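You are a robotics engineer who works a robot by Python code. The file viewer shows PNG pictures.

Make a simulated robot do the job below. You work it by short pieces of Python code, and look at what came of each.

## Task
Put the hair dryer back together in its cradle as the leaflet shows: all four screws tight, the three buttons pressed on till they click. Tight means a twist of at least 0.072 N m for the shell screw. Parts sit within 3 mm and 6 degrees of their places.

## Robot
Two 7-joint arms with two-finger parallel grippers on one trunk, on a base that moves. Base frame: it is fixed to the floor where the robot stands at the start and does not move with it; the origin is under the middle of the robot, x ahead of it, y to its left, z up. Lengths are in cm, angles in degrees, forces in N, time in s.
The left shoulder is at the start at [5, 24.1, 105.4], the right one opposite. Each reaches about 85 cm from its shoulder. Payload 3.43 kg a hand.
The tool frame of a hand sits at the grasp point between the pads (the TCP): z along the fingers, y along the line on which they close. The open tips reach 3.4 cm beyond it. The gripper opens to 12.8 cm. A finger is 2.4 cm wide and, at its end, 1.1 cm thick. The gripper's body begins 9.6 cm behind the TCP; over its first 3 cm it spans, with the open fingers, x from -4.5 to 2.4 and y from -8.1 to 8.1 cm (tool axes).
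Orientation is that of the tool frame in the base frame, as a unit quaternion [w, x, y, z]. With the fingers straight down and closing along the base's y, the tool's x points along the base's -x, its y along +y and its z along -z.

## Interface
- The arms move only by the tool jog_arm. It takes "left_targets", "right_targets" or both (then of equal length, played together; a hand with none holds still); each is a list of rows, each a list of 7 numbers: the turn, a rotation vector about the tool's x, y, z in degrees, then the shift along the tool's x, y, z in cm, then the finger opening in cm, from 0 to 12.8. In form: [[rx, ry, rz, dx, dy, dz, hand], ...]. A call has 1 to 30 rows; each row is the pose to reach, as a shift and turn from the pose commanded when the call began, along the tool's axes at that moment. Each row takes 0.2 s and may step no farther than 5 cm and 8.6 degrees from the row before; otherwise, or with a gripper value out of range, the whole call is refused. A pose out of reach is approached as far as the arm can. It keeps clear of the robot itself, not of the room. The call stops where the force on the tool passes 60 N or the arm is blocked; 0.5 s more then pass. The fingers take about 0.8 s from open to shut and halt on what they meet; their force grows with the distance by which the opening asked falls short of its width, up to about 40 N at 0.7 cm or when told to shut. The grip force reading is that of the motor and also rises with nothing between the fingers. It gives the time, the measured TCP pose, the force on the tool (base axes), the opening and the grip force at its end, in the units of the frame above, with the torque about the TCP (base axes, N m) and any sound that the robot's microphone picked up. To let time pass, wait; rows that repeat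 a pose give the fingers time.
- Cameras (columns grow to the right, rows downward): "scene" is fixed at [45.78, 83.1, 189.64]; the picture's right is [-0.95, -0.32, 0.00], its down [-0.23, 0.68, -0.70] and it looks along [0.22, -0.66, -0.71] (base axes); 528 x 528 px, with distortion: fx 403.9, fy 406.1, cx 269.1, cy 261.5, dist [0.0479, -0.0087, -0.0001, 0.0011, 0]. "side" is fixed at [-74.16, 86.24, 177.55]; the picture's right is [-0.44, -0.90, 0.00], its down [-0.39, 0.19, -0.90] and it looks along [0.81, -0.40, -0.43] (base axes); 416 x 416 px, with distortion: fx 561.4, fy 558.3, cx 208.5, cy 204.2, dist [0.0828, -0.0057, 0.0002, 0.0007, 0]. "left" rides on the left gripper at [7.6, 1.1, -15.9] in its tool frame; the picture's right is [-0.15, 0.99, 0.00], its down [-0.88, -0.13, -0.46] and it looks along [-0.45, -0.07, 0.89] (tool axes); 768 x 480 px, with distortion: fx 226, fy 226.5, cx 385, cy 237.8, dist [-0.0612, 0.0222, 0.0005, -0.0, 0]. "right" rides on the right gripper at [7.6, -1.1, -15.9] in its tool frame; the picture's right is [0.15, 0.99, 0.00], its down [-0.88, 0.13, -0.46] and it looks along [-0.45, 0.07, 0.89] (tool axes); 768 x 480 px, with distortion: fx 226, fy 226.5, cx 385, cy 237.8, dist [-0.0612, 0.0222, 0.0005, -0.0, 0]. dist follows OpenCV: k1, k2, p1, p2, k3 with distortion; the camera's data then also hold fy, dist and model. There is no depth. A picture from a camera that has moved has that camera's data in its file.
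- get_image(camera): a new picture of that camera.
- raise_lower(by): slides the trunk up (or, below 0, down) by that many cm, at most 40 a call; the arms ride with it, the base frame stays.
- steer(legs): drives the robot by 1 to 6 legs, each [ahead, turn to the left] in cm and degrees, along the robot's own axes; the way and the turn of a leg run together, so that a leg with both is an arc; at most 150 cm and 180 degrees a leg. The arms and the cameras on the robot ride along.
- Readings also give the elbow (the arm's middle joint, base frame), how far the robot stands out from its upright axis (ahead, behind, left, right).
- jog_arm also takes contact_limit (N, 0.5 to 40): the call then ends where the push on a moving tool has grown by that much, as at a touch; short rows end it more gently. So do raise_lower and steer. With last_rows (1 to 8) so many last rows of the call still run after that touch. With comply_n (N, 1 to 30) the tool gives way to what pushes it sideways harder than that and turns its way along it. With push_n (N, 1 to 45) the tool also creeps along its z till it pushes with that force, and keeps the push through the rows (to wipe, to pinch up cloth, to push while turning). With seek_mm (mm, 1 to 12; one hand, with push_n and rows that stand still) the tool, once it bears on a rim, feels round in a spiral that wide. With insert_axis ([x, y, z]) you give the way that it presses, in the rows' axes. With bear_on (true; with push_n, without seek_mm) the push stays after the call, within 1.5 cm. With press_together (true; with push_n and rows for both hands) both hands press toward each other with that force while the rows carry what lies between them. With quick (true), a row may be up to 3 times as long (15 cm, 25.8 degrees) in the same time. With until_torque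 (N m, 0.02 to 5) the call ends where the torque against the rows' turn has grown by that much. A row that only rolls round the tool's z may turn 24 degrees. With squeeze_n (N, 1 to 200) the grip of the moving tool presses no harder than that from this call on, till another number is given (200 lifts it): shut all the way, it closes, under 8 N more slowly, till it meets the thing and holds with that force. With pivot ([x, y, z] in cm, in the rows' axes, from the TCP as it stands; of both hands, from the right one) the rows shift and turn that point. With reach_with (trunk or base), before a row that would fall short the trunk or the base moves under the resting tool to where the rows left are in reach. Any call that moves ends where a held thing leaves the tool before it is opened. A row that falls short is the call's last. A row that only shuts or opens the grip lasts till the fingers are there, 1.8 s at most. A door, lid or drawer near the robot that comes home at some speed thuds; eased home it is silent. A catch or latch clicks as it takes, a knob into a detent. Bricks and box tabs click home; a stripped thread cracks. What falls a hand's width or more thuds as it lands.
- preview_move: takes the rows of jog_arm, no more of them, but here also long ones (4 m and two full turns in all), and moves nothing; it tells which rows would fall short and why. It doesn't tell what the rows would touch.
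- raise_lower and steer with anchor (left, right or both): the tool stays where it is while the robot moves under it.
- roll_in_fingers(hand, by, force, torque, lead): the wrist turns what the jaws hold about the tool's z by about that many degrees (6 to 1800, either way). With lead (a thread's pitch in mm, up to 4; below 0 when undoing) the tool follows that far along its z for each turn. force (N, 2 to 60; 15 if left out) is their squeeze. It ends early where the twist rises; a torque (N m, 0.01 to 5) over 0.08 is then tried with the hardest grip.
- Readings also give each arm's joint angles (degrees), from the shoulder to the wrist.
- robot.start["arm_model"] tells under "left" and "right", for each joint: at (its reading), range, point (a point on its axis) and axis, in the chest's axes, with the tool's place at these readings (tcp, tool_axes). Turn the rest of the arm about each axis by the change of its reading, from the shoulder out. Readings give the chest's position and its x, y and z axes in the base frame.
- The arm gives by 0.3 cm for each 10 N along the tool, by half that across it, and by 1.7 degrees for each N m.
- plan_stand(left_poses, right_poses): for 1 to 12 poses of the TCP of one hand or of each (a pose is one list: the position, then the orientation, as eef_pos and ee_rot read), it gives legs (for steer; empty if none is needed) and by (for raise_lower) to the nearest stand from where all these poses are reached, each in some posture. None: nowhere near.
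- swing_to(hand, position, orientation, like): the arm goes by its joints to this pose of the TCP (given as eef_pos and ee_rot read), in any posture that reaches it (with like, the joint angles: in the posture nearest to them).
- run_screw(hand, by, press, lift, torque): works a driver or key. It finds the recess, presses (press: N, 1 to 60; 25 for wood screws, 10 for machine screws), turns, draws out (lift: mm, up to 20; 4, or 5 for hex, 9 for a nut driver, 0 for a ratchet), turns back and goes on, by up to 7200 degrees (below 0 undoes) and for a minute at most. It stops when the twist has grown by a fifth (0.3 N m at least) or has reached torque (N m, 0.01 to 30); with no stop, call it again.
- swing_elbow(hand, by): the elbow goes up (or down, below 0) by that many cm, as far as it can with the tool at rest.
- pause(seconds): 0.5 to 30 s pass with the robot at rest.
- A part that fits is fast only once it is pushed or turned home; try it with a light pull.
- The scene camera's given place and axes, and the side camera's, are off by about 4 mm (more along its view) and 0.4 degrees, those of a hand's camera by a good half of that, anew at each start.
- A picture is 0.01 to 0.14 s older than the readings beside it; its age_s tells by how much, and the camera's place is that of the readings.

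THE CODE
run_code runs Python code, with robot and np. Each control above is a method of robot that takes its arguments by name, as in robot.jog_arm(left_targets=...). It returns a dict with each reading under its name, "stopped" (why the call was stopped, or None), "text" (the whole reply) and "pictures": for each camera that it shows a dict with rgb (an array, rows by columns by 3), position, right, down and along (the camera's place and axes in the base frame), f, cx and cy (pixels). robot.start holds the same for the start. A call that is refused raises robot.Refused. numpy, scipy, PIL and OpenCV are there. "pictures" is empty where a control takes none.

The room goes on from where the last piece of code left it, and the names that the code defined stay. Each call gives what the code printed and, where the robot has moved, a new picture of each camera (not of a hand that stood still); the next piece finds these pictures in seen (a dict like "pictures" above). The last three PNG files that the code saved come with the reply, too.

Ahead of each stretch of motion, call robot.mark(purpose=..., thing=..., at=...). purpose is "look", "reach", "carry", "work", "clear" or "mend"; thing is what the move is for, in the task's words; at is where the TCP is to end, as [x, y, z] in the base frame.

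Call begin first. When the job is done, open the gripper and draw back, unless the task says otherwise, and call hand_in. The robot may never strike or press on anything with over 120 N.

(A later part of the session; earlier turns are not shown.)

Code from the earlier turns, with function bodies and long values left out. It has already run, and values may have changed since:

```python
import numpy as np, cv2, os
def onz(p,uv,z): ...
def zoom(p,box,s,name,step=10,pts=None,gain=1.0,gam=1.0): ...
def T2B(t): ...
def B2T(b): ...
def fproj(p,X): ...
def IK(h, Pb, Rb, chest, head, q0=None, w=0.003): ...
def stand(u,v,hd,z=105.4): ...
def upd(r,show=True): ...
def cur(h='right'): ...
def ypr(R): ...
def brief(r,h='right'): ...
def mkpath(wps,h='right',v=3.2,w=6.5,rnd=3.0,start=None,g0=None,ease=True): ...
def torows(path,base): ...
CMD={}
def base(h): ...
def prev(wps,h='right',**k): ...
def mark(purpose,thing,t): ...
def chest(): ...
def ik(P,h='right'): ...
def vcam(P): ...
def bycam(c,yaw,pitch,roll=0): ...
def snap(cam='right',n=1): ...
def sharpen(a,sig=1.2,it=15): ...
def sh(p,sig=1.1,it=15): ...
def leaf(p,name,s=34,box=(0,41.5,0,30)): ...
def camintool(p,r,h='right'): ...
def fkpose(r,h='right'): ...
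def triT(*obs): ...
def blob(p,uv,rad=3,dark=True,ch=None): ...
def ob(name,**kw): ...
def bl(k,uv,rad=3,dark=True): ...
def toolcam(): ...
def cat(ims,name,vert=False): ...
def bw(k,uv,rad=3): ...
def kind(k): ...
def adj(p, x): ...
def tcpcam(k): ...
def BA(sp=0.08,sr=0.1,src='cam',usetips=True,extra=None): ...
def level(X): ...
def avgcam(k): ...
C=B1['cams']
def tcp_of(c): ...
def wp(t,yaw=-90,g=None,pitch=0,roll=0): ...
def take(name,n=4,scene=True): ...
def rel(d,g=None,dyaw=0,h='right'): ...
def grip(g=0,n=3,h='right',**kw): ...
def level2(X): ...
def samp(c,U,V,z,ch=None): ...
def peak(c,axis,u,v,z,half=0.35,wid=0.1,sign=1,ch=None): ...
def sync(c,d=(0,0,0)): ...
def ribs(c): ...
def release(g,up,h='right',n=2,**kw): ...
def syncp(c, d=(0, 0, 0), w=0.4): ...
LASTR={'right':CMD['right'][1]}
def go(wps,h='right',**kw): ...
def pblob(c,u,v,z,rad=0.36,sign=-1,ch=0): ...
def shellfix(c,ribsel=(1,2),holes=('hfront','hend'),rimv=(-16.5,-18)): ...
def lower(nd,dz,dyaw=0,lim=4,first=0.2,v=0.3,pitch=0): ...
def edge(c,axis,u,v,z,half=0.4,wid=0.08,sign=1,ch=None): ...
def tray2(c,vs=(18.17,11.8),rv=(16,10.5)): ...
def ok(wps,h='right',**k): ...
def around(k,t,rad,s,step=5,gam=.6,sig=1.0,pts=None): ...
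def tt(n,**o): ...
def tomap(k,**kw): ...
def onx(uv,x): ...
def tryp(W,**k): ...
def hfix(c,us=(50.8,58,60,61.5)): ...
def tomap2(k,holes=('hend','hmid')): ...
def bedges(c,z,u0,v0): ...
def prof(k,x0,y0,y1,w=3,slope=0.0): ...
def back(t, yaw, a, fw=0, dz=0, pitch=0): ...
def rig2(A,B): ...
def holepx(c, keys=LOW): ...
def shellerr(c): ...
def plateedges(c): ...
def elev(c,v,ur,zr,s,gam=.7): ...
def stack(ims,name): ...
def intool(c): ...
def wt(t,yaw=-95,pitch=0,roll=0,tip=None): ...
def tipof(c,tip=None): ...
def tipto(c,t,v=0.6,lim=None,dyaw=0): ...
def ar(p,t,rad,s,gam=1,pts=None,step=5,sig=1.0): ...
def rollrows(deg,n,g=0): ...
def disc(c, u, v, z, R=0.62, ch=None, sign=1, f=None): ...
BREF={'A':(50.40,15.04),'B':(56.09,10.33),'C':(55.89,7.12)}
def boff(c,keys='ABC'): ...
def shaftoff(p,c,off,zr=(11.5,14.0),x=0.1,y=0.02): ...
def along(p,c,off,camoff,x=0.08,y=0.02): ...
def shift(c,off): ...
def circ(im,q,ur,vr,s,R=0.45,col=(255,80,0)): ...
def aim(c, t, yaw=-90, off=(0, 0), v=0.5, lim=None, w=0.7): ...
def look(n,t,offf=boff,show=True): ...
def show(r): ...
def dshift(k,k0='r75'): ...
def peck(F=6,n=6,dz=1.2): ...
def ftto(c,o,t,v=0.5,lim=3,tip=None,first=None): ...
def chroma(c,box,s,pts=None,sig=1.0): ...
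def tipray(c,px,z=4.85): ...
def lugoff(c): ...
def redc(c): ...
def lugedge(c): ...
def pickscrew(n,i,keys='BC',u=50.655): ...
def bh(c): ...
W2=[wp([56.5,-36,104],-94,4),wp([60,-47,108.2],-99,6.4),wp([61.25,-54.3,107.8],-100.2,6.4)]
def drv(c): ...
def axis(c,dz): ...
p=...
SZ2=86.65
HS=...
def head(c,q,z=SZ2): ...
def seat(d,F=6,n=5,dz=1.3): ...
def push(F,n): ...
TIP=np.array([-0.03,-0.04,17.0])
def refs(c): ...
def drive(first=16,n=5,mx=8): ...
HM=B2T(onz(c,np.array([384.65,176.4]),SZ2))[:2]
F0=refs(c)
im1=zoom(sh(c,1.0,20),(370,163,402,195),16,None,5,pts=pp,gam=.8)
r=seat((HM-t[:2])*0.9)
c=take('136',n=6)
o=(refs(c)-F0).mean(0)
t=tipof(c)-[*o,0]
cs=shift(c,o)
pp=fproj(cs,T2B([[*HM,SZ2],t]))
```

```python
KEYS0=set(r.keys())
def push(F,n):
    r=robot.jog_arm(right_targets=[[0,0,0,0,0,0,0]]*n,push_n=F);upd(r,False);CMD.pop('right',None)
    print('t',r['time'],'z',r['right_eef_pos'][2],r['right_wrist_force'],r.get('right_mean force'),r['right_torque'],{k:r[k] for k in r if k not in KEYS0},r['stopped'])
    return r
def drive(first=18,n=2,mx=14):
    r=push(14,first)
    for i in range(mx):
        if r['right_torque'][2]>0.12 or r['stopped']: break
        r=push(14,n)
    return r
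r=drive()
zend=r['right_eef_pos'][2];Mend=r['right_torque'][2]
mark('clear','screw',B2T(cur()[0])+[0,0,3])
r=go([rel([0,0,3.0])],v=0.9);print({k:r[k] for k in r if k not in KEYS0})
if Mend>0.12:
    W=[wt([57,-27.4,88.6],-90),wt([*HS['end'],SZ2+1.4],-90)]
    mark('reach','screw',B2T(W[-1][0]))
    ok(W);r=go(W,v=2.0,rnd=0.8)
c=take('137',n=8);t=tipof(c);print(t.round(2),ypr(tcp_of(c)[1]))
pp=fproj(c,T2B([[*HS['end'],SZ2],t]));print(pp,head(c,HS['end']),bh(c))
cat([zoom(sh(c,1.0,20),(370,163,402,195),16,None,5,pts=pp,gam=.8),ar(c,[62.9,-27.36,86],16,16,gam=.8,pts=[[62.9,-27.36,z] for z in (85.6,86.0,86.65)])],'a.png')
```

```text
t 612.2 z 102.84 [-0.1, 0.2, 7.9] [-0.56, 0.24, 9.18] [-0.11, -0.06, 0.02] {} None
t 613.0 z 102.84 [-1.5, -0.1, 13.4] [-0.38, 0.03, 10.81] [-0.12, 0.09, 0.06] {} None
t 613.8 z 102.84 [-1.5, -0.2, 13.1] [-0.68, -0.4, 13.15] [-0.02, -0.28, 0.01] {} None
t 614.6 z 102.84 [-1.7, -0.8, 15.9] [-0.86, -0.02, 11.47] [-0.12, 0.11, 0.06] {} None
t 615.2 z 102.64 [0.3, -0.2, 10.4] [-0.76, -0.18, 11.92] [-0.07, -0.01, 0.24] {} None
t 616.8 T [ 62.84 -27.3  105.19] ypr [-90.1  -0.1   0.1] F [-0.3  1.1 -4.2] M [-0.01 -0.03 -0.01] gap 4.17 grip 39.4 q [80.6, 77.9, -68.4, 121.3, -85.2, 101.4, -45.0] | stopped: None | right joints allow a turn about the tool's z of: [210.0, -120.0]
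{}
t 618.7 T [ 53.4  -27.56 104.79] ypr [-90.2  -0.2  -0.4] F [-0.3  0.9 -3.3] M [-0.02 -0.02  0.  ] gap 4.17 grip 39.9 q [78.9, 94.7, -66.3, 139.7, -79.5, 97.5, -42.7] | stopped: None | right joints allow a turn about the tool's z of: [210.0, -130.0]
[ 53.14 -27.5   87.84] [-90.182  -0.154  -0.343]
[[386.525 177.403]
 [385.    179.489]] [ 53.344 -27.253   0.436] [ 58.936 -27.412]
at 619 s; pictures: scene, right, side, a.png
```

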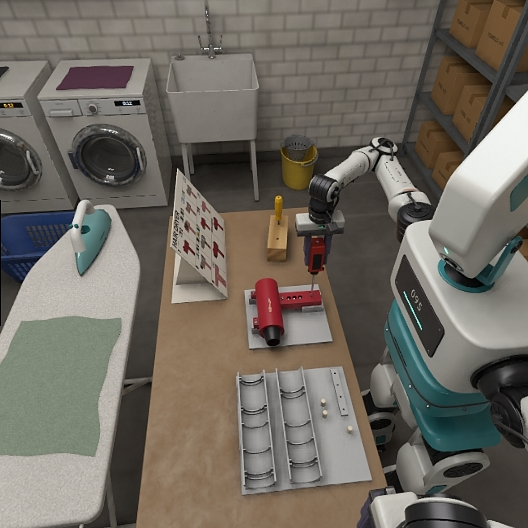

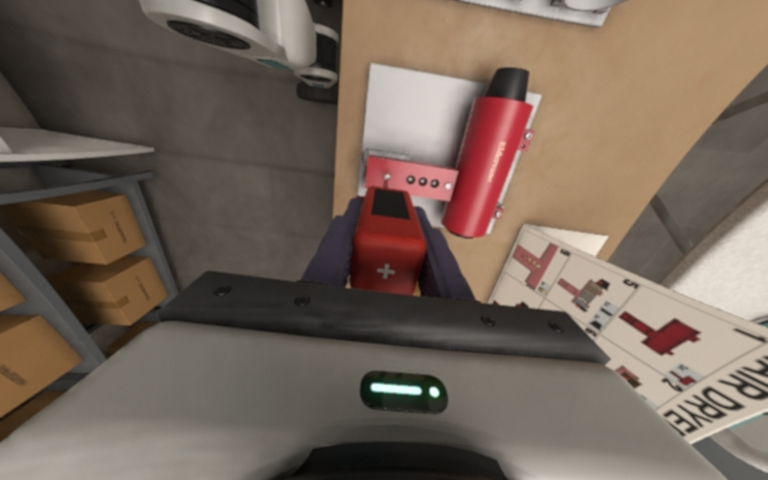

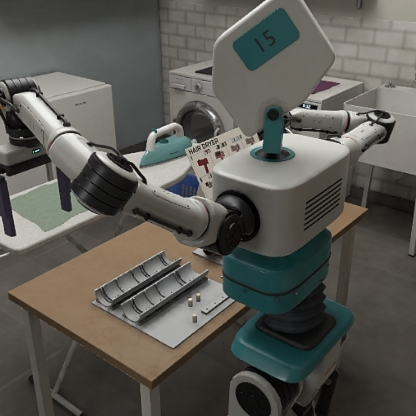

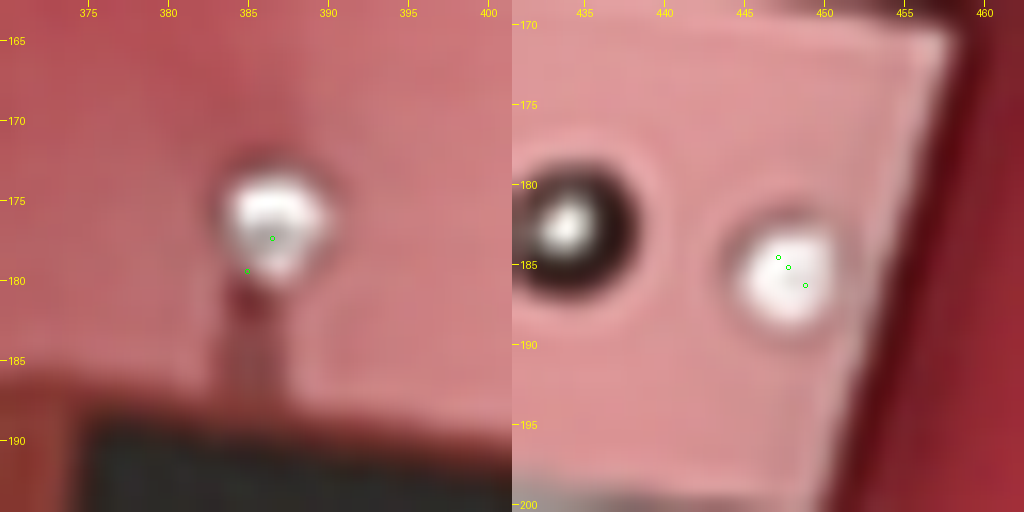

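```python
HM=B2T(onz(c,np.array([386.6,176.8]),SZ2))[:2];print(HM)
F0=refs(c)
r=aim(c,[*HM,SZ2+0.5],-90)
c=take('138',n=8);o=(refs(c)-F0).mean(0);t=tipof(c)-[*o,0];print(o,t,t[:2]-HM)
cs=shift(c,o);pp=fproj(cs,T2B([[*HM,SZ2],t]))
im1=zoom(sh(c,1.0,20),(370,163,402,195),16,None,5,pts=pp,gam=.8)
mark('work','screw',B2T(cur()[0])-[0,0,1.4])
r=seat((HM-t[:2])*0.9)
c=take('139',n=3);o=(refs(c)-F0).mean(0);t=tipof(c)-[*o,0];print(o,t,t[:2]-HM)
cs=shift(c,o);pp=fproj(cs,T2B([[*HM,SZ2],t]))
cat([im1,zoom(sh(c,1.0,20),(370,163,402,195),16,None,5,pts=pp,gam=.8)],'a.png')
```

```text
[ 53.348 -27.34 ]
t 619.5 T [ 53.61 -27.24 103.99] ypr [-90.1  -0.1   0.4] F [ 0.1 -0.3 -2.7] M [ 0.01 -0.02  0.04] gap 4.17 grip 40.1 q [78.0, 94.6, -67.1, 140.2, -81.1, 95.9, -42.3] | stopped: None | right joints allow a turn about the tool's z of: [210.0, -130.0]
[0.048 0.062] [ 53.495 -27.321  87.074] [0.147 0.019]
touch 103.4 pushed 103.3 fk 103.27 [-0.7, 1.2, 1.5] [-0.63, 0.15, 0.88] [0.16, 0.13, 0.02] []
[-0.008 -0.077] [ 53.323 -27.24   86.294] [-0.025  0.101]
at 624 s; pictures: scene, right, side, a.png
```

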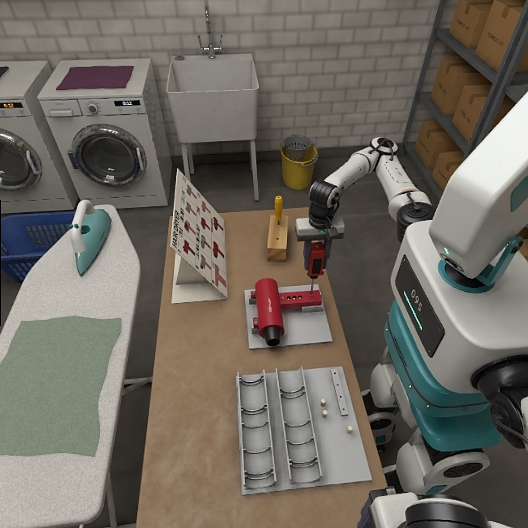

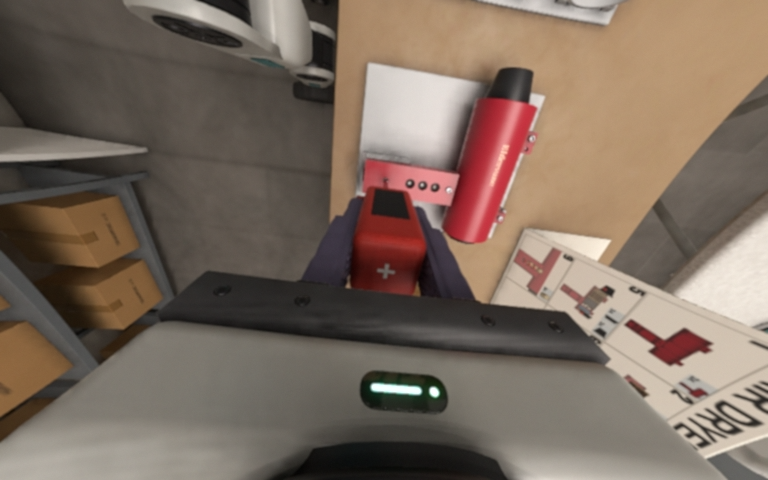

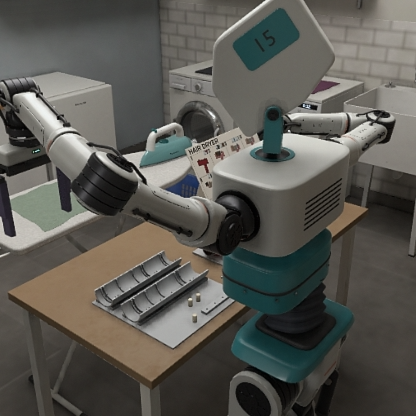

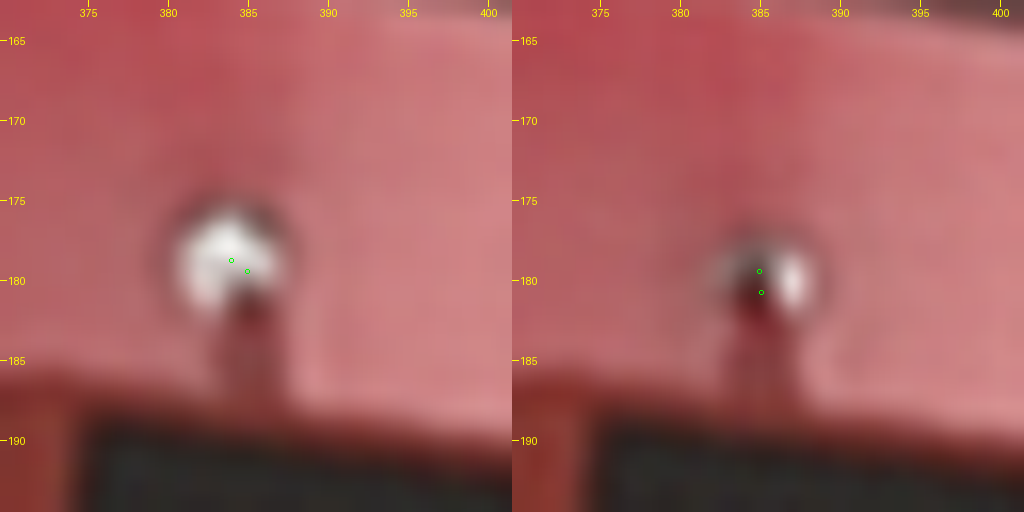

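```python
for i in range(2):
    r=robot.jog_arm(right_targets=[[0,0,0.08*(k+1),0,0,0,0] for k in range(30)],push_n=14,until_torque=0.14);upd(r,False);CMD.pop('right',None)
    print('t',r['time'],'z',r['right_eef_pos'][2],r['right_wrist_force'],r['right_torque'],{k:r[k] for k in r if k not in KEYS0},r['stopped'])
    if r['stopped']: break
r1=r
if r['stopped'] and r['right_eef_pos'][2]<102.95:
    mark('clear','screw',B2T(cur()[0])+[0,0,3])
    r=go([rel([0,0,2.2])],v=0.9);print({k:r[k] for k in r if k not in KEYS0})
c=take('140',n=3);t=tipof(c);print(t.round(2),ypr(tcp_of(c)[1]))
zoom(sh(c,1.0,20),(370,163,402,195),16,'a.png',5,pts=fproj(c,T2B([[*HM,z] for z in (85.6,86.0,86.65)])),gam=.8)
```

```text
t 629.6 z 102.89 [0.2, -0.3, -1.3] [0.16, 0.04, 0.01] {'stopped in row 23 (right hand)': 'the torque grew by the amount asked; the commanded pose is now the measured one'} stopped in row 23 (right hand): the torque grew by the amount asked; the commanded pose is now the measured one
t 631.0 T [ 53.39 -27.27 105.08] ypr [-91.5  -0.    0.3] F [-0.8 -0.1 -2.3] M [0. 0. 0.] gap 4.17 grip 40.7 q [78.1, 94.2, -64.7, 140.0, -79.2, 97.8, -40.5] | stopped: None | right joints allow a turn about the tool's z of: [210.0, -130.0]
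{}
[ 53.41 -27.28  88.08] [-91.496  -0.039   0.219]
at 631 s; pictures: scene, right, side, a.png
```

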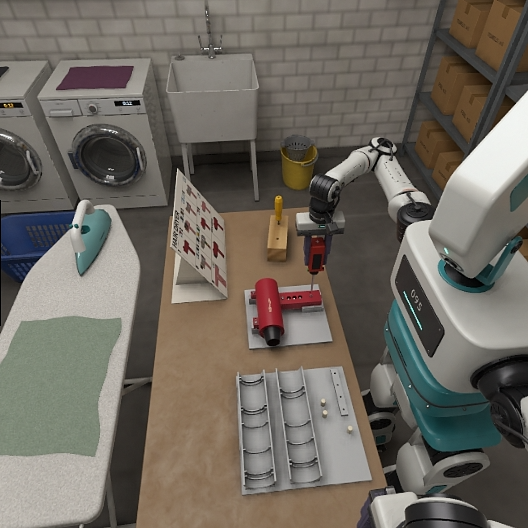

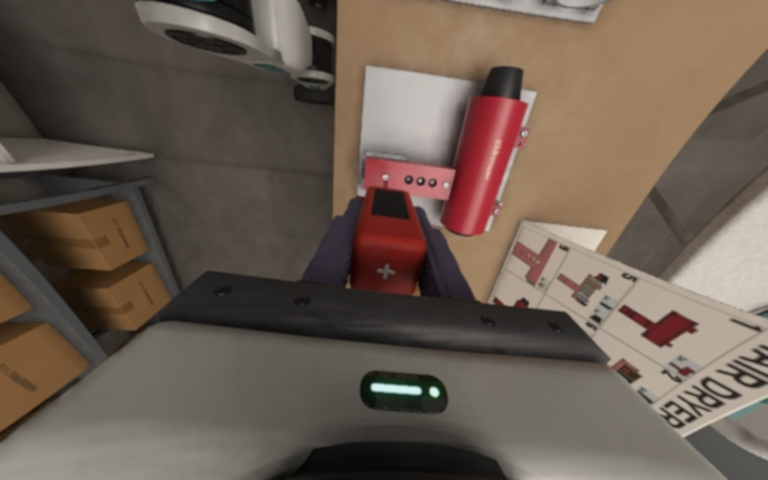

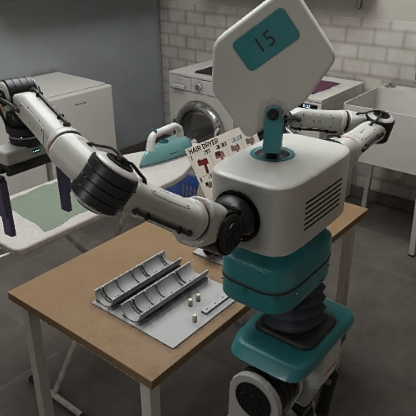

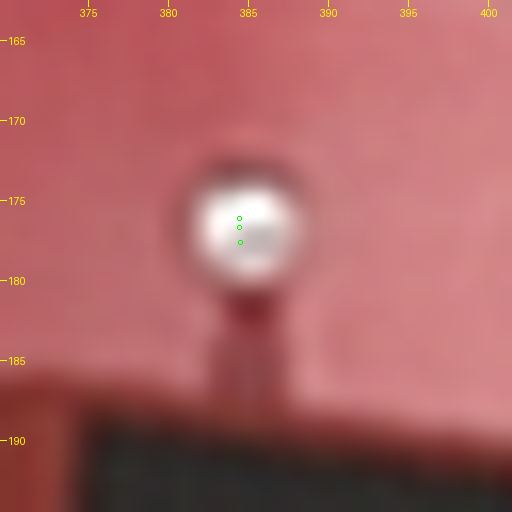

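```python
SZ3=86.02
HM=B2T(onz(c,np.array([385.0,176.8]),SZ3))[:2];print(HM)
F0=refs(c)
mark('work','screw',B2T(cur()[0])-[0,0,2.3])
d=np.r_[HM,SZ3+0.45]-t
r=go([rel(d)],v=0.5,rnd=0)
c=take('141',n=6);o=(refs(c)-F0).mean(0);t=tipof(c)-[*o,0];print(o,t,t[:2]-HM)
r=seat((HM-t[:2])*0.9,F=6,n=4)
y0=ypr(cur()[1])[0]
r=robot.jog_arm(right_targets=[[0,0,2.0*(k+1),0,0,0,0] for k in range(20)],push_n=7,until_torque=0.1,pivot=TIP.tolist());upd(r,False);CMD.pop('right',None);LASTR['right']=cur()[1]
print('t',r['time'],'z',r['right_eef_pos'][2],r['right_wrist_force'],r['right_torque'],r['stopped'],ypr(cur()[1])[0]-y0)
```

```text
[ 53.426 -27.339]
t 632.5 T [ 53.47 -27.45 103.38] ypr [-91.5  -0.    0.3] F [ 0.3  0.5 -3.3] M [ 0.05 -0.    0.01] gap 4.17 grip 40.0 q [75.9, 94.9, -66.7, 140.5, -82.2, 94.7, -40.9] | stopped: None | right joints allow a turn about the tool's z of: [210.0, -130.0]
[ 0.051 -0.102] [ 53.425 -27.311  86.443] [-0.001  0.029]
touch 102.98 pushed 102.91 fk 102.82 [-1.4, -0.1, 2.3] [-0.39, 0.34, -0.76] [0.11, 0.26, -0.01] []
t 636.9 z 102.65 [-0.1, -0.8, -3.4] [0.05, -0.03, 0.03] stopped in row 5 (right hand): the torque grew by the amount asked; the commanded pose is now the measured one -6.421478777758097
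at 637 s; pictures: scene, right, side
```

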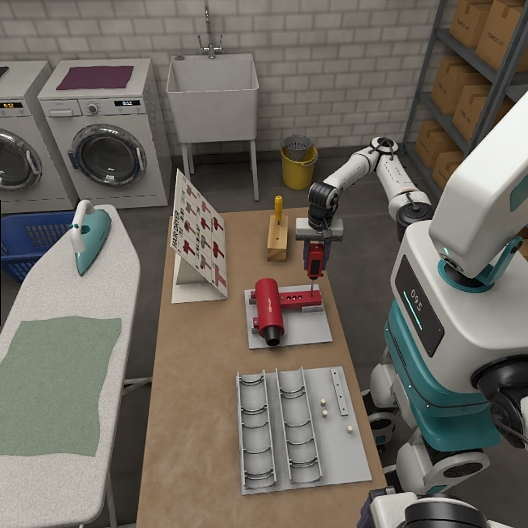

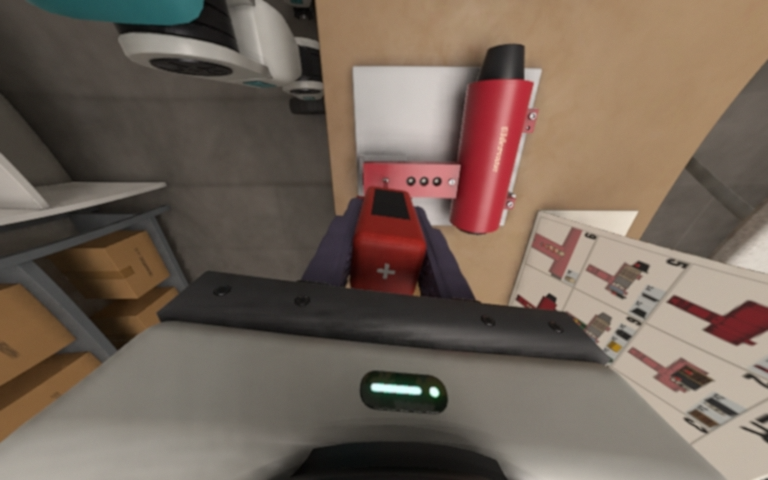

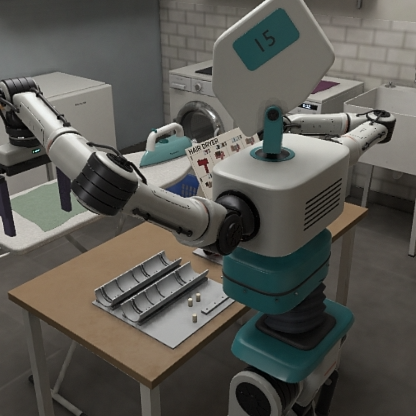

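```python
def twistcheck(name,n,via=None,yaw=-90):
    q=HS[name]
    mark('clear','screw',B2T(cur()[0])+[0,0,2])
    W=[rel([0,0,2.2])]+(via or [])+[wt([*q,SZ3+1.5],yaw)]
    ok(W)
    go(W[:1],v=1.0,show=False)
    mark('reach','screw',B2T(W[-1][0]))
    go(W[1:],v=2.0,rnd=0.8,show=False)
    c=take(n,n=6);h=head(c,q,SZ3);t=tipof(c)
    # the bit hides the far rim of the head: use the bright centre as well
    b=pblob(c,h[0],h[1],SZ3,rad=0.5,sign=1,ch=1)
    print(name,'head',h.round(2),b.round(2),'tip',t.round(2))
    return c,h,b,t
HS={'rear':np.array([72.40,-30.66]),'front':np.array([72.43,-18.6]),'mid':np.array([62.9,-27.36]),'end':np.array([53.4,-27.34])}
c,h,b,t=twistcheck('mid','142',[wt([58,-27.4,88.0],-93)])
zoom(sh(c,1.0,20),(370,163,402,195),16,'a.png',5,pts=fproj(c,T2B([[*h[:2],SZ3],[*b[:2],SZ3]])),gam=.8)
```

```text
mid head [ 62.78 -27.39   0.44] [ 62.8  -27.4  119.96] tip [ 62.63 -27.54  87.8 ]
at 640 s; pictures: scene, right, side, a.png
```

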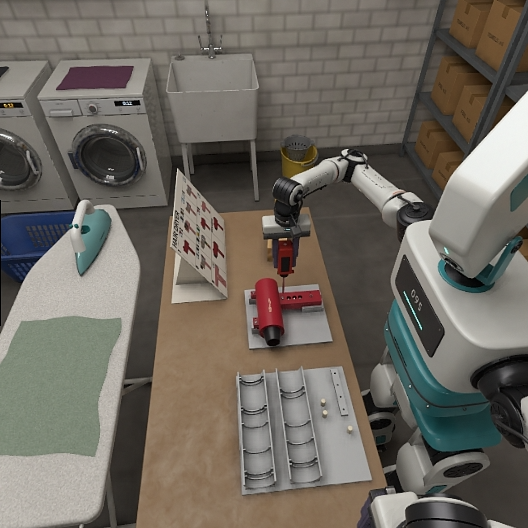

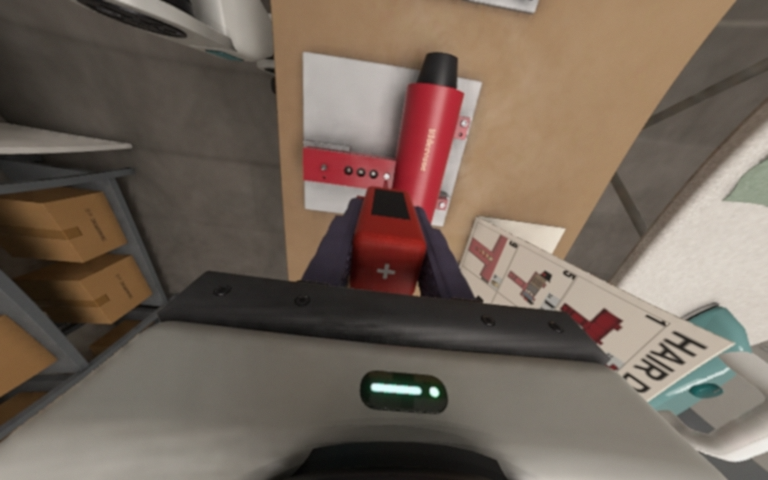

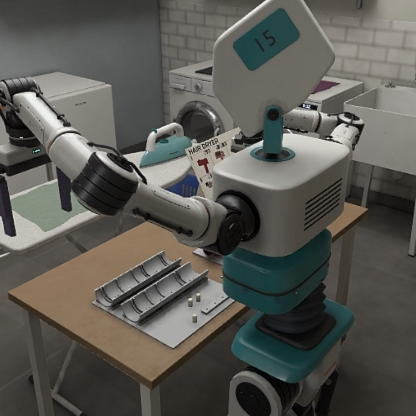

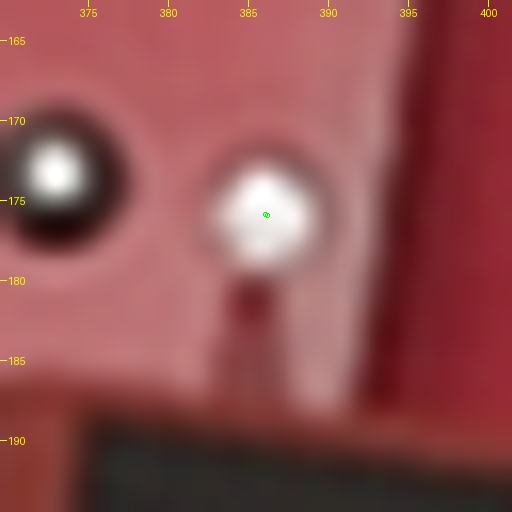

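```python
def trytwist(c,hm,t,n):
    F0=refs(c)
    mark('work','screw',B2T(cur()[0])+np.r_[hm-t[:2],85.65-t[2]])
    go([rel(np.r_[hm,SZ3+0.45]-t)],v=0.5,rnd=0,show=False)
    c=take(n,n=6);o=(refs(c)-F0).mean(0);t=tipof(c)-[*o,0];print('aim error',(t[:2]-hm).round(2),t[2].round(2))
    r=seat((hm-t[:2])*0.9,F=6,n=3)
    y0=ypr(cur()[1])[0]
    r=robot.jog_arm(right_targets=[[0,0,3.0*(k+1),0,0,0,0] for k in range(30)],push_n=7,until_torque=0.1,pivot=TIP.tolist());upd(r,False);CMD.pop('right',None);LASTR['right']=cur()[1]
    print('t',r['time'],'z',r['right_eef_pos'][2],r['right_wrist_force'],r['right_torque'],r['stopped'],'turn',round(ypr(cur()[1])[0]-y0,1),{k:r[k] for k in r if k not in KEYS0 and not k.startswith('stopped')})
    return r
r=trytwist(c,b[:2],t,'143')
```

```text
aim error [ 0.04 -0.01] 86.54
touch 103.02 pushed 102.73 fk 102.8 [-1.6, -1.0, 4.8] [-0.89, -0.03, 0.02] [-0.09, 0.21, 0.01] []
t 645.1 z 102.7 [0.1, 0.5, -3.2] [0.05, 0.11, 0.02] stopped in row 4 (right hand): the torque grew by the amount asked; the commanded pose is now the measured one turn -5.6 {}
at 645 s; pictures: scene, right, side
```

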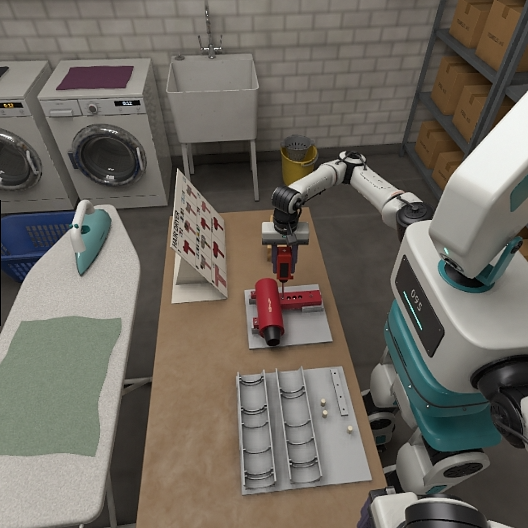

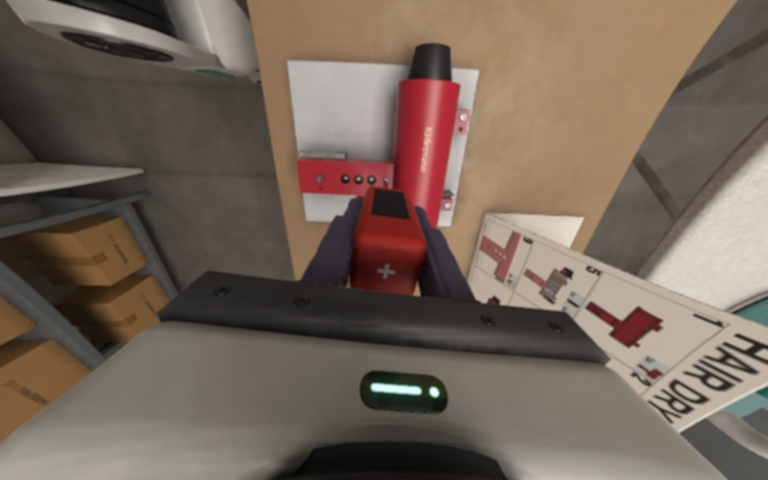

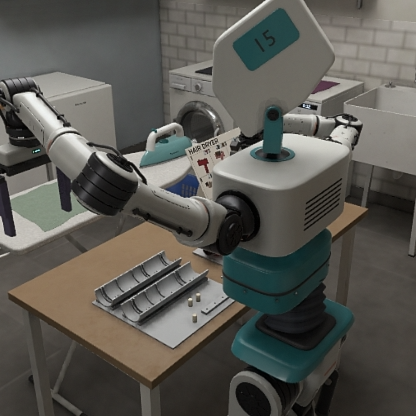

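```python
c,h,b,t=twistcheck('front','144',[wt([63.0,-27.0,90.3],-94),wt([72.2,-19.0,90.3],-90),wt([*HS['front'],89.2],-90)])
im1=zoom(sh(c,1.0,20),(370,163,402,195),16,None,5,pts=fproj(c,T2B([[*h[:2],SZ3],[*b[:2],SZ3]])),gam=.8);im1.save('a.png')
if np.linalg.norm(h[:2]-b[:2])<0.09: r=trytwist(c,(b[:2]+h[:2])/2,t,'145')
```

```text
front head [ 72.32 -18.64   0.41] [ 72.37 -18.68 119.23] tip [ 72.38 -18.77  87.7 ]
aim error [0.12 0.04] 86.6
touch 102.93 pushed 102.87 fk 102.84 [-0.5, 0.2, 3.5] [-0.44, -0.06, 1.65] [0.13, 0.12, -0.01] []
t 654.3 z 102.79 [-0.9, -0.1, -3.0] [0.04, 0.02, -0.01] stopped in row 4 (right hand): the torque grew by the amount asked; the commanded pose is now the measured one turn -5.8 {}
at 654 s; pictures: scene, right, side, a.png
```

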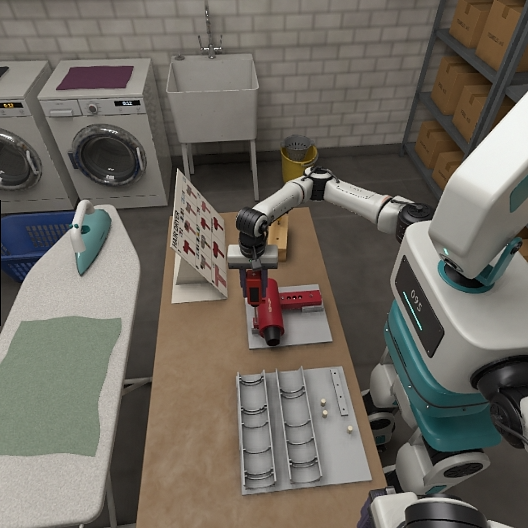

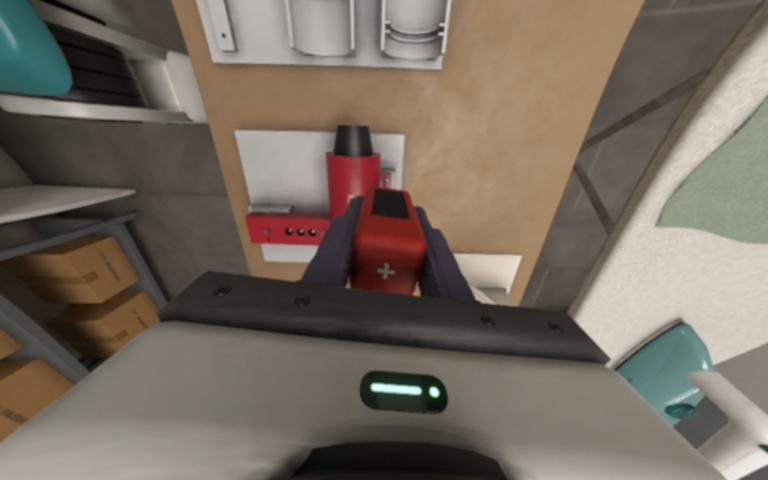

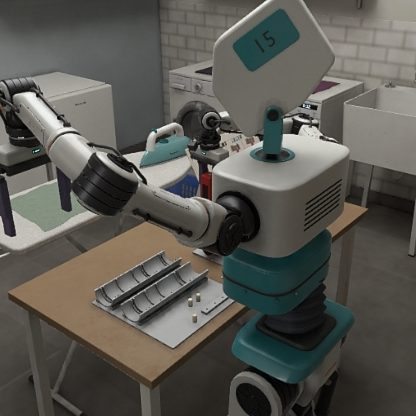

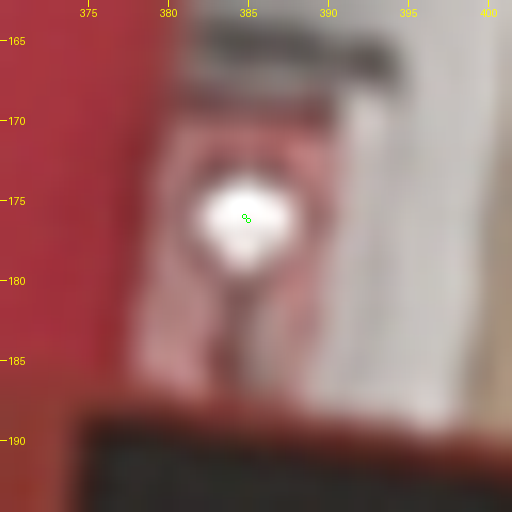

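```python
c,h,b,t=twistcheck('rear','146',[wt([72.6,-25,88.0],-93)])
im1=zoom(sh(c,1.0,20),(370,163,402,195),16,None,5,pts=fproj(c,T2B([[*h[:2],SZ3],[*b[:2],SZ3]])),gam=.8);im1.save('a.png')
if np.linalg.norm(h[:2]-b[:2])<0.1: r=trytwist(c,(b[:2]+h[:2])/2,t,'147')
```

```text
rear head [ 72.36 -30.54   0.41] [ 72.39 -30.52 126.01] tip [ 72.44 -30.7   87.61]
aim error [-0.01  0.07] 86.52
touch 102.71 pushed 102.75 fk 102.69 [-1.0, -0.4, 7.5] [-0.73, -0.03, 2.28] [-0.19, 0.22, 0.04] []
t 663.3 z 102.77 [1.0, -0.2, -0.3] [-0.01, -0.03, 0.01] stopped in row 2 (right hand): the torque grew by the amount asked; the commanded pose is now the measured one turn 0.0 {}
at 663 s; pictures: scene, right, side, a.png
```

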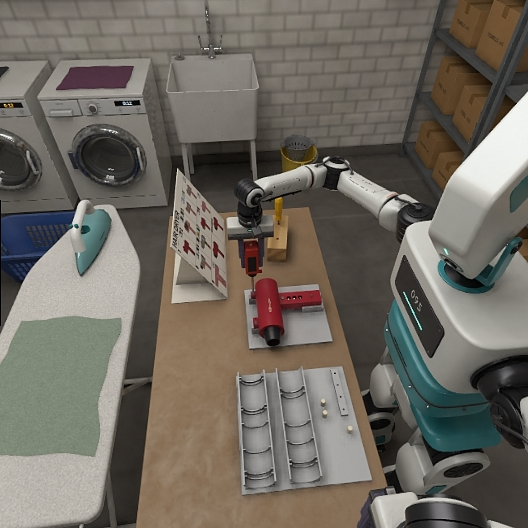

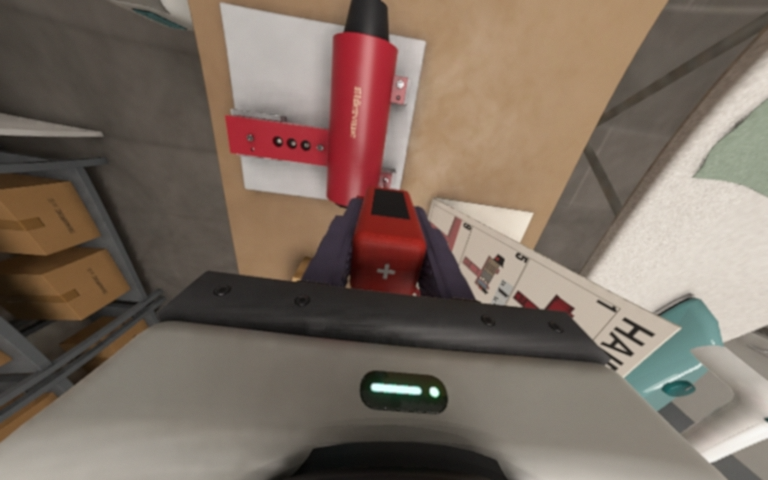

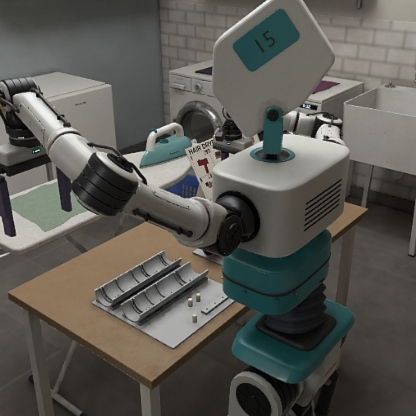

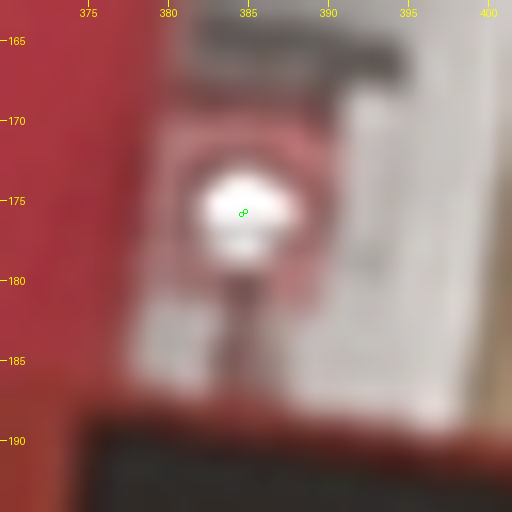

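```python
HB=np.array([61.32,-54.93])
mark('carry','electric driver',[61.32,-54.93,97.65])
W=[rel([0,0,2.0]),wt([72.3,-32.5,90.3],-91),wt([63.5,-50,90.3],-99),wt([*HB,89.6],-100.2),wt([*HB,88.4],-100.2)]
ok(W)
go(W[:1],v=1.0,show=False)
r=go(W[1:],v=2.6,rnd=1.0)
c=take('148',n=6);t=tipof(c);print(t.round(2),ypr(tcp_of(c)[1]))
cat([ar(c,t,16,16,pts=[t,[*HB,86.96]]),ar(C['s148'],[62.9,-27.4,86],40,6.4)],'a.png')
```

```text
t 667.6 T [ 61.28 -55.   105.42] ypr [-100.1   -0.1   -0.1] F [-0.9 -0.8 -2.3] M [-0.02  0.01 -0.01] gap 4.16 grip 40.2 q [78.0, 93.3, -68.1, 82.1, -90.6, 100.0, -89.5] | stopped: None | right joints allow a turn about the tool's z of: [260.0, -80.0]
[ 61.15 -55.    88.47] [-100.181   -0.049   -0.076]
at 668 s; pictures: scene, right, side, a.png
```

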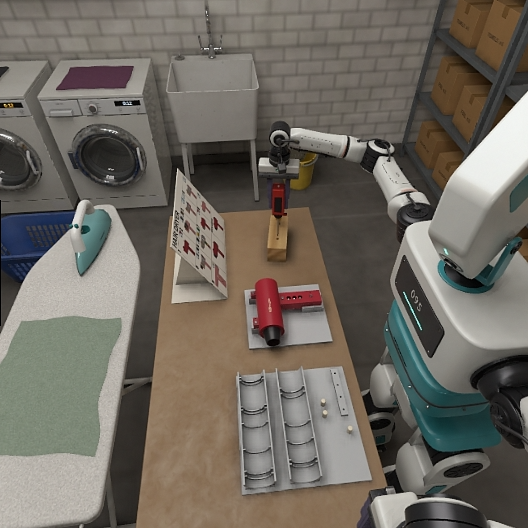

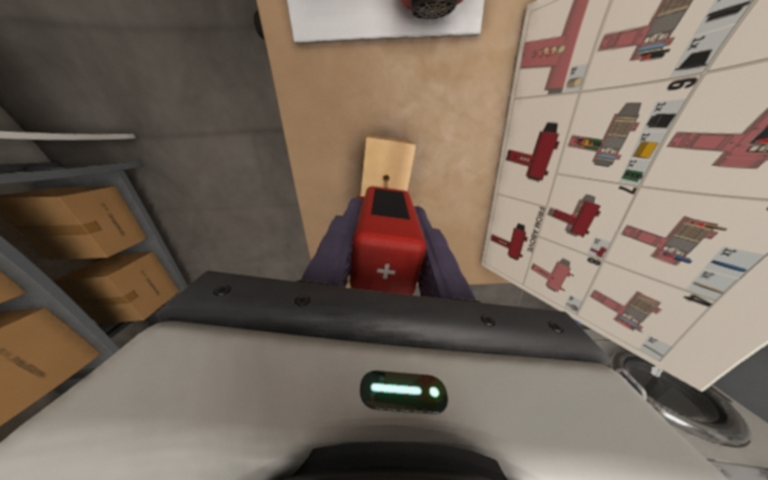

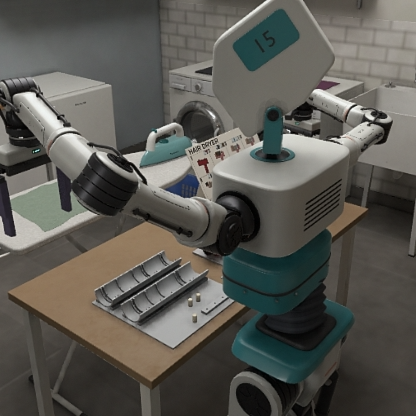

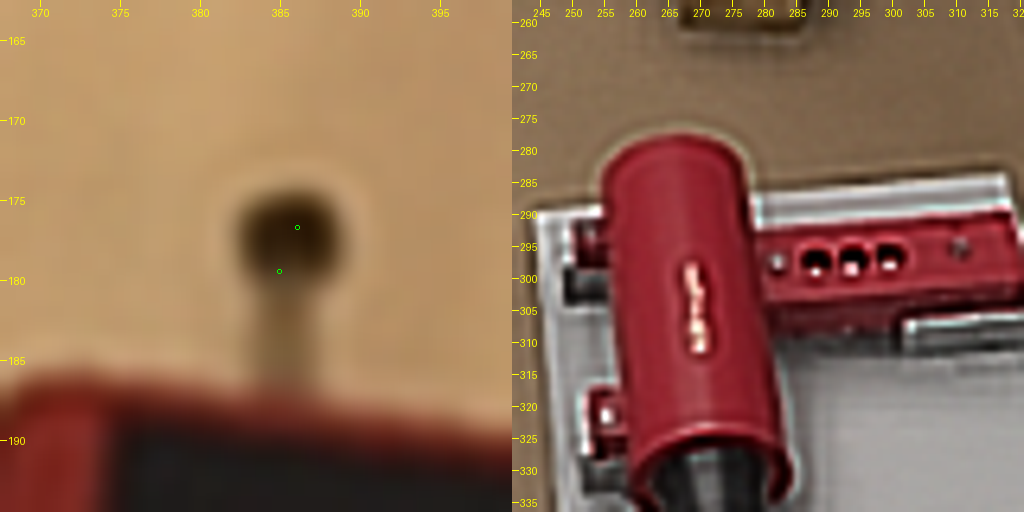

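```python
hm=B2T(onz(c,np.array([385.6,177.5]),86.96));print(hm)
d=hm-t
r=go([rel([d[0],d[1],-0.7]),rel([d[0],d[1],-2.0]),rel([d[0],d[1],-8.05])],v=0.45,rnd=0,ease=False,contact_limit=3.5)
z=r['right_eef_pos'][2];print(z)
assert z<97.95
mark('clear','electric driver',[61.3,-54.9,107.5])
r=grip(6.4,2);CMD.pop('right',None)
assert r['right_grip_force']<3
FB=np.array([0,0,3.4])
p=B2T(cur()[0])
W=[wp([p[0],p[1],104],-100),wp([61.0,-53.5,108.2],-100)]
h=wt([*BREF['C'],84.0],-90,tip=FB)
W2=[wp([60.3,-45,107.5],-98,5),wp([59,-20,96],-94,2.6),wp([56.2,4.5,91],-90,2.2),(h[0],h[1],2.2)]
ok(W+W2)
go(W,v=2.4)
mark('reach','button',B2T(h[0]))
go(W2,v=3.2,rnd=2.0)
c=take('149');print([disc(c,*BREF[b],82.8,ch=0).round(2) for b in 'ABC'],tipof(c,FB),ypr(tcp_of(c)[1]))
cat([ar(c,[*BREF['C'],82.8],36,9,pts=[[*BREF['C'],82.8],tipof(c,FB)]),around('s149',[61.3,-55,95],36,9)],'a.png')
```

```text
[ 61.239 -55.045  86.96 ]
t 669.7 T [ 61.32 -55.03 102.92] ypr [-100.1   -0.1   -0.1] F [-0.7  0.6 -3.1] M [ 0.   -0.02  0.01] gap 4.16 grip 40.3 q [75.3, 93.8, -70.1, 82.7, -89.6, 95.3, -89.4] | stopped: stopped in row 8 (right hand): the force on the tool changed by as much as was asked; the commanded pose now lies on the row's line, as far along as the tool got | right joints allow a turn about the tool's z of: [260.0, -80.0] / stopped in row 8 (right hand): the force on the tool changed by as much as was asked; the commanded pose now lies on the row's line, as far along as the tool got
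102.92
Traceback (most recent call last):
  File "code181", line 5, in <module>
    assert z<97.95
           ^^^^^^^
AssertionError
at 670 s; pictures: scene, right, side
```

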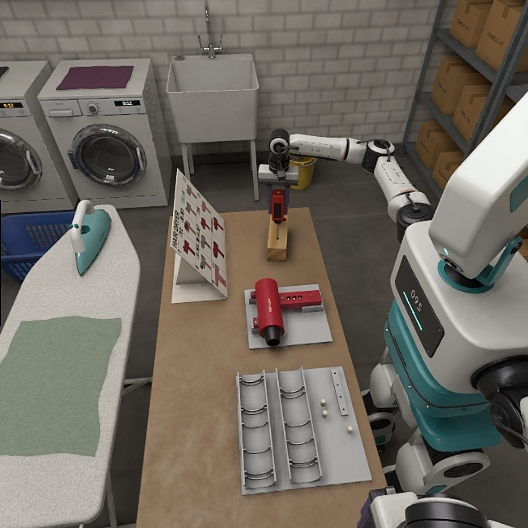

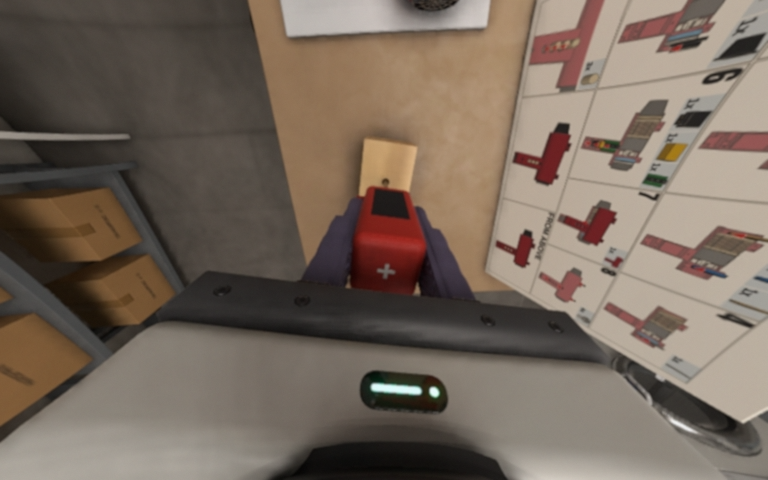

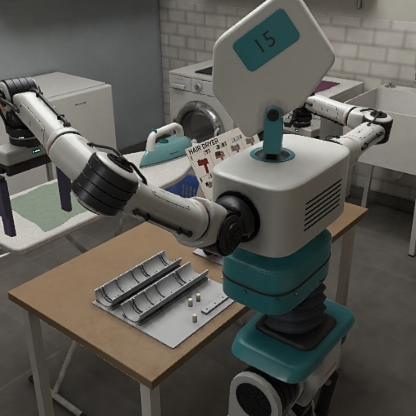

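```python
r=go([rel([0,0,-5.5])],v=0.45,rnd=0,ease=False,contact_limit=5)
z=r['right_eef_pos'][2];print(z)
assert z<97.95
mark('clear','electric driver',[61.3,-54.9,107.5])
r=grip(6.4,2);CMD.pop('right',None)
assert r['right_grip_force']<3
FB=np.array([0,0,3.4])
p=B2T(cur()[0])
W=[wp([p[0],p[1],104],-100),wp([61.0,-53.5,108.2],-100)]
h=wt([*BREF['C'],84.0],-90,tip=FB)
W2=[wp([60.3,-45,107.5],-98,5),wp([59,-20,96],-94,2.6),wp([56.2,4.5,91],-90,2.2),(h[0],h[1],2.2)]
ok(W+W2)
go(W,v=2.4)
mark('reach','button',B2T(h[0]))
go(W2,v=3.2,rnd=2.0)
c=take('149');print([disc(c,*BREF[b],82.8,ch=0).round(2) for b in 'ABC'],tipof(c,FB),ypr(tcp_of(c)[1]))
cat([ar(c,[*BREF['C'],82.8],36,9,pts=[[*BREF['C'],82.8],tipof(c,FB)]),around('s149',[61.3,-55,95],36,9)],'a.png')
```

```text
t 672.6 T [ 61.54 -55.01  97.59] ypr [-100.2   -0.1   -0.2] F [-1.6  0.7 -3.1] M [0.02 0.09 0.02] gap 4.16 grip 39.6 q [70.0, 93.8, -75.1, 82.6, -88.0, 85.4, -89.5] | stopped: None | right joints allow a turn about the tool's z of: [260.0, -80.0]
97.59
t 673.6 T [ 61.42 -54.88  97.54] ypr [-100.2   -0.1   -0.2] F [ 0.7 -0.4  0.6] M [ 0.03  0.03 -0.03] gap 6.37 grip 0.1 q [69.9, 93.8, -75.1, 82.8, -87.9, 85.3, -89.3] | stopped: None | right joints allow a turn about the tool's z of: [260.0, -80.0]
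t 675.5 T [ 61.12 -53.57 108.18] ypr [-100.2   -0.1   -0.1] F [ 0.4  0.  -0.7] M [ 0.02 -0.01  0.03] gap 6.37 grip 0.1 q [77.0, 93.1, -61.7, 84.5, -90.7, 105.3, -86.9] | stopped: None | right joints allow a turn about the tool's z of: [260.0, -80.0]
t 680.6 T [56.2   6.99 87.35] ypr [-90.    0.4  -0. ] F [ 0.6 -0.1 -0.1] M [ 0.01  0.02 -0.02] gap 2.3 grip 0.0 q [63.7, 15.8, -89.5, 114.5, -115.7, 94.5, 9.1] | stopped: None | right joints allow a turn about the tool's z of: [170.0, -190.0]
[array([50.42, 15.04,  0.62]), array([56.1 , 10.37,  0.61]), array([55.83,  7.2 ,  0.55])] [56.01   6.94  83.991] [-90.007   0.337  -0.051]
at 681 s; pictures: scene, right, side, a.png
```

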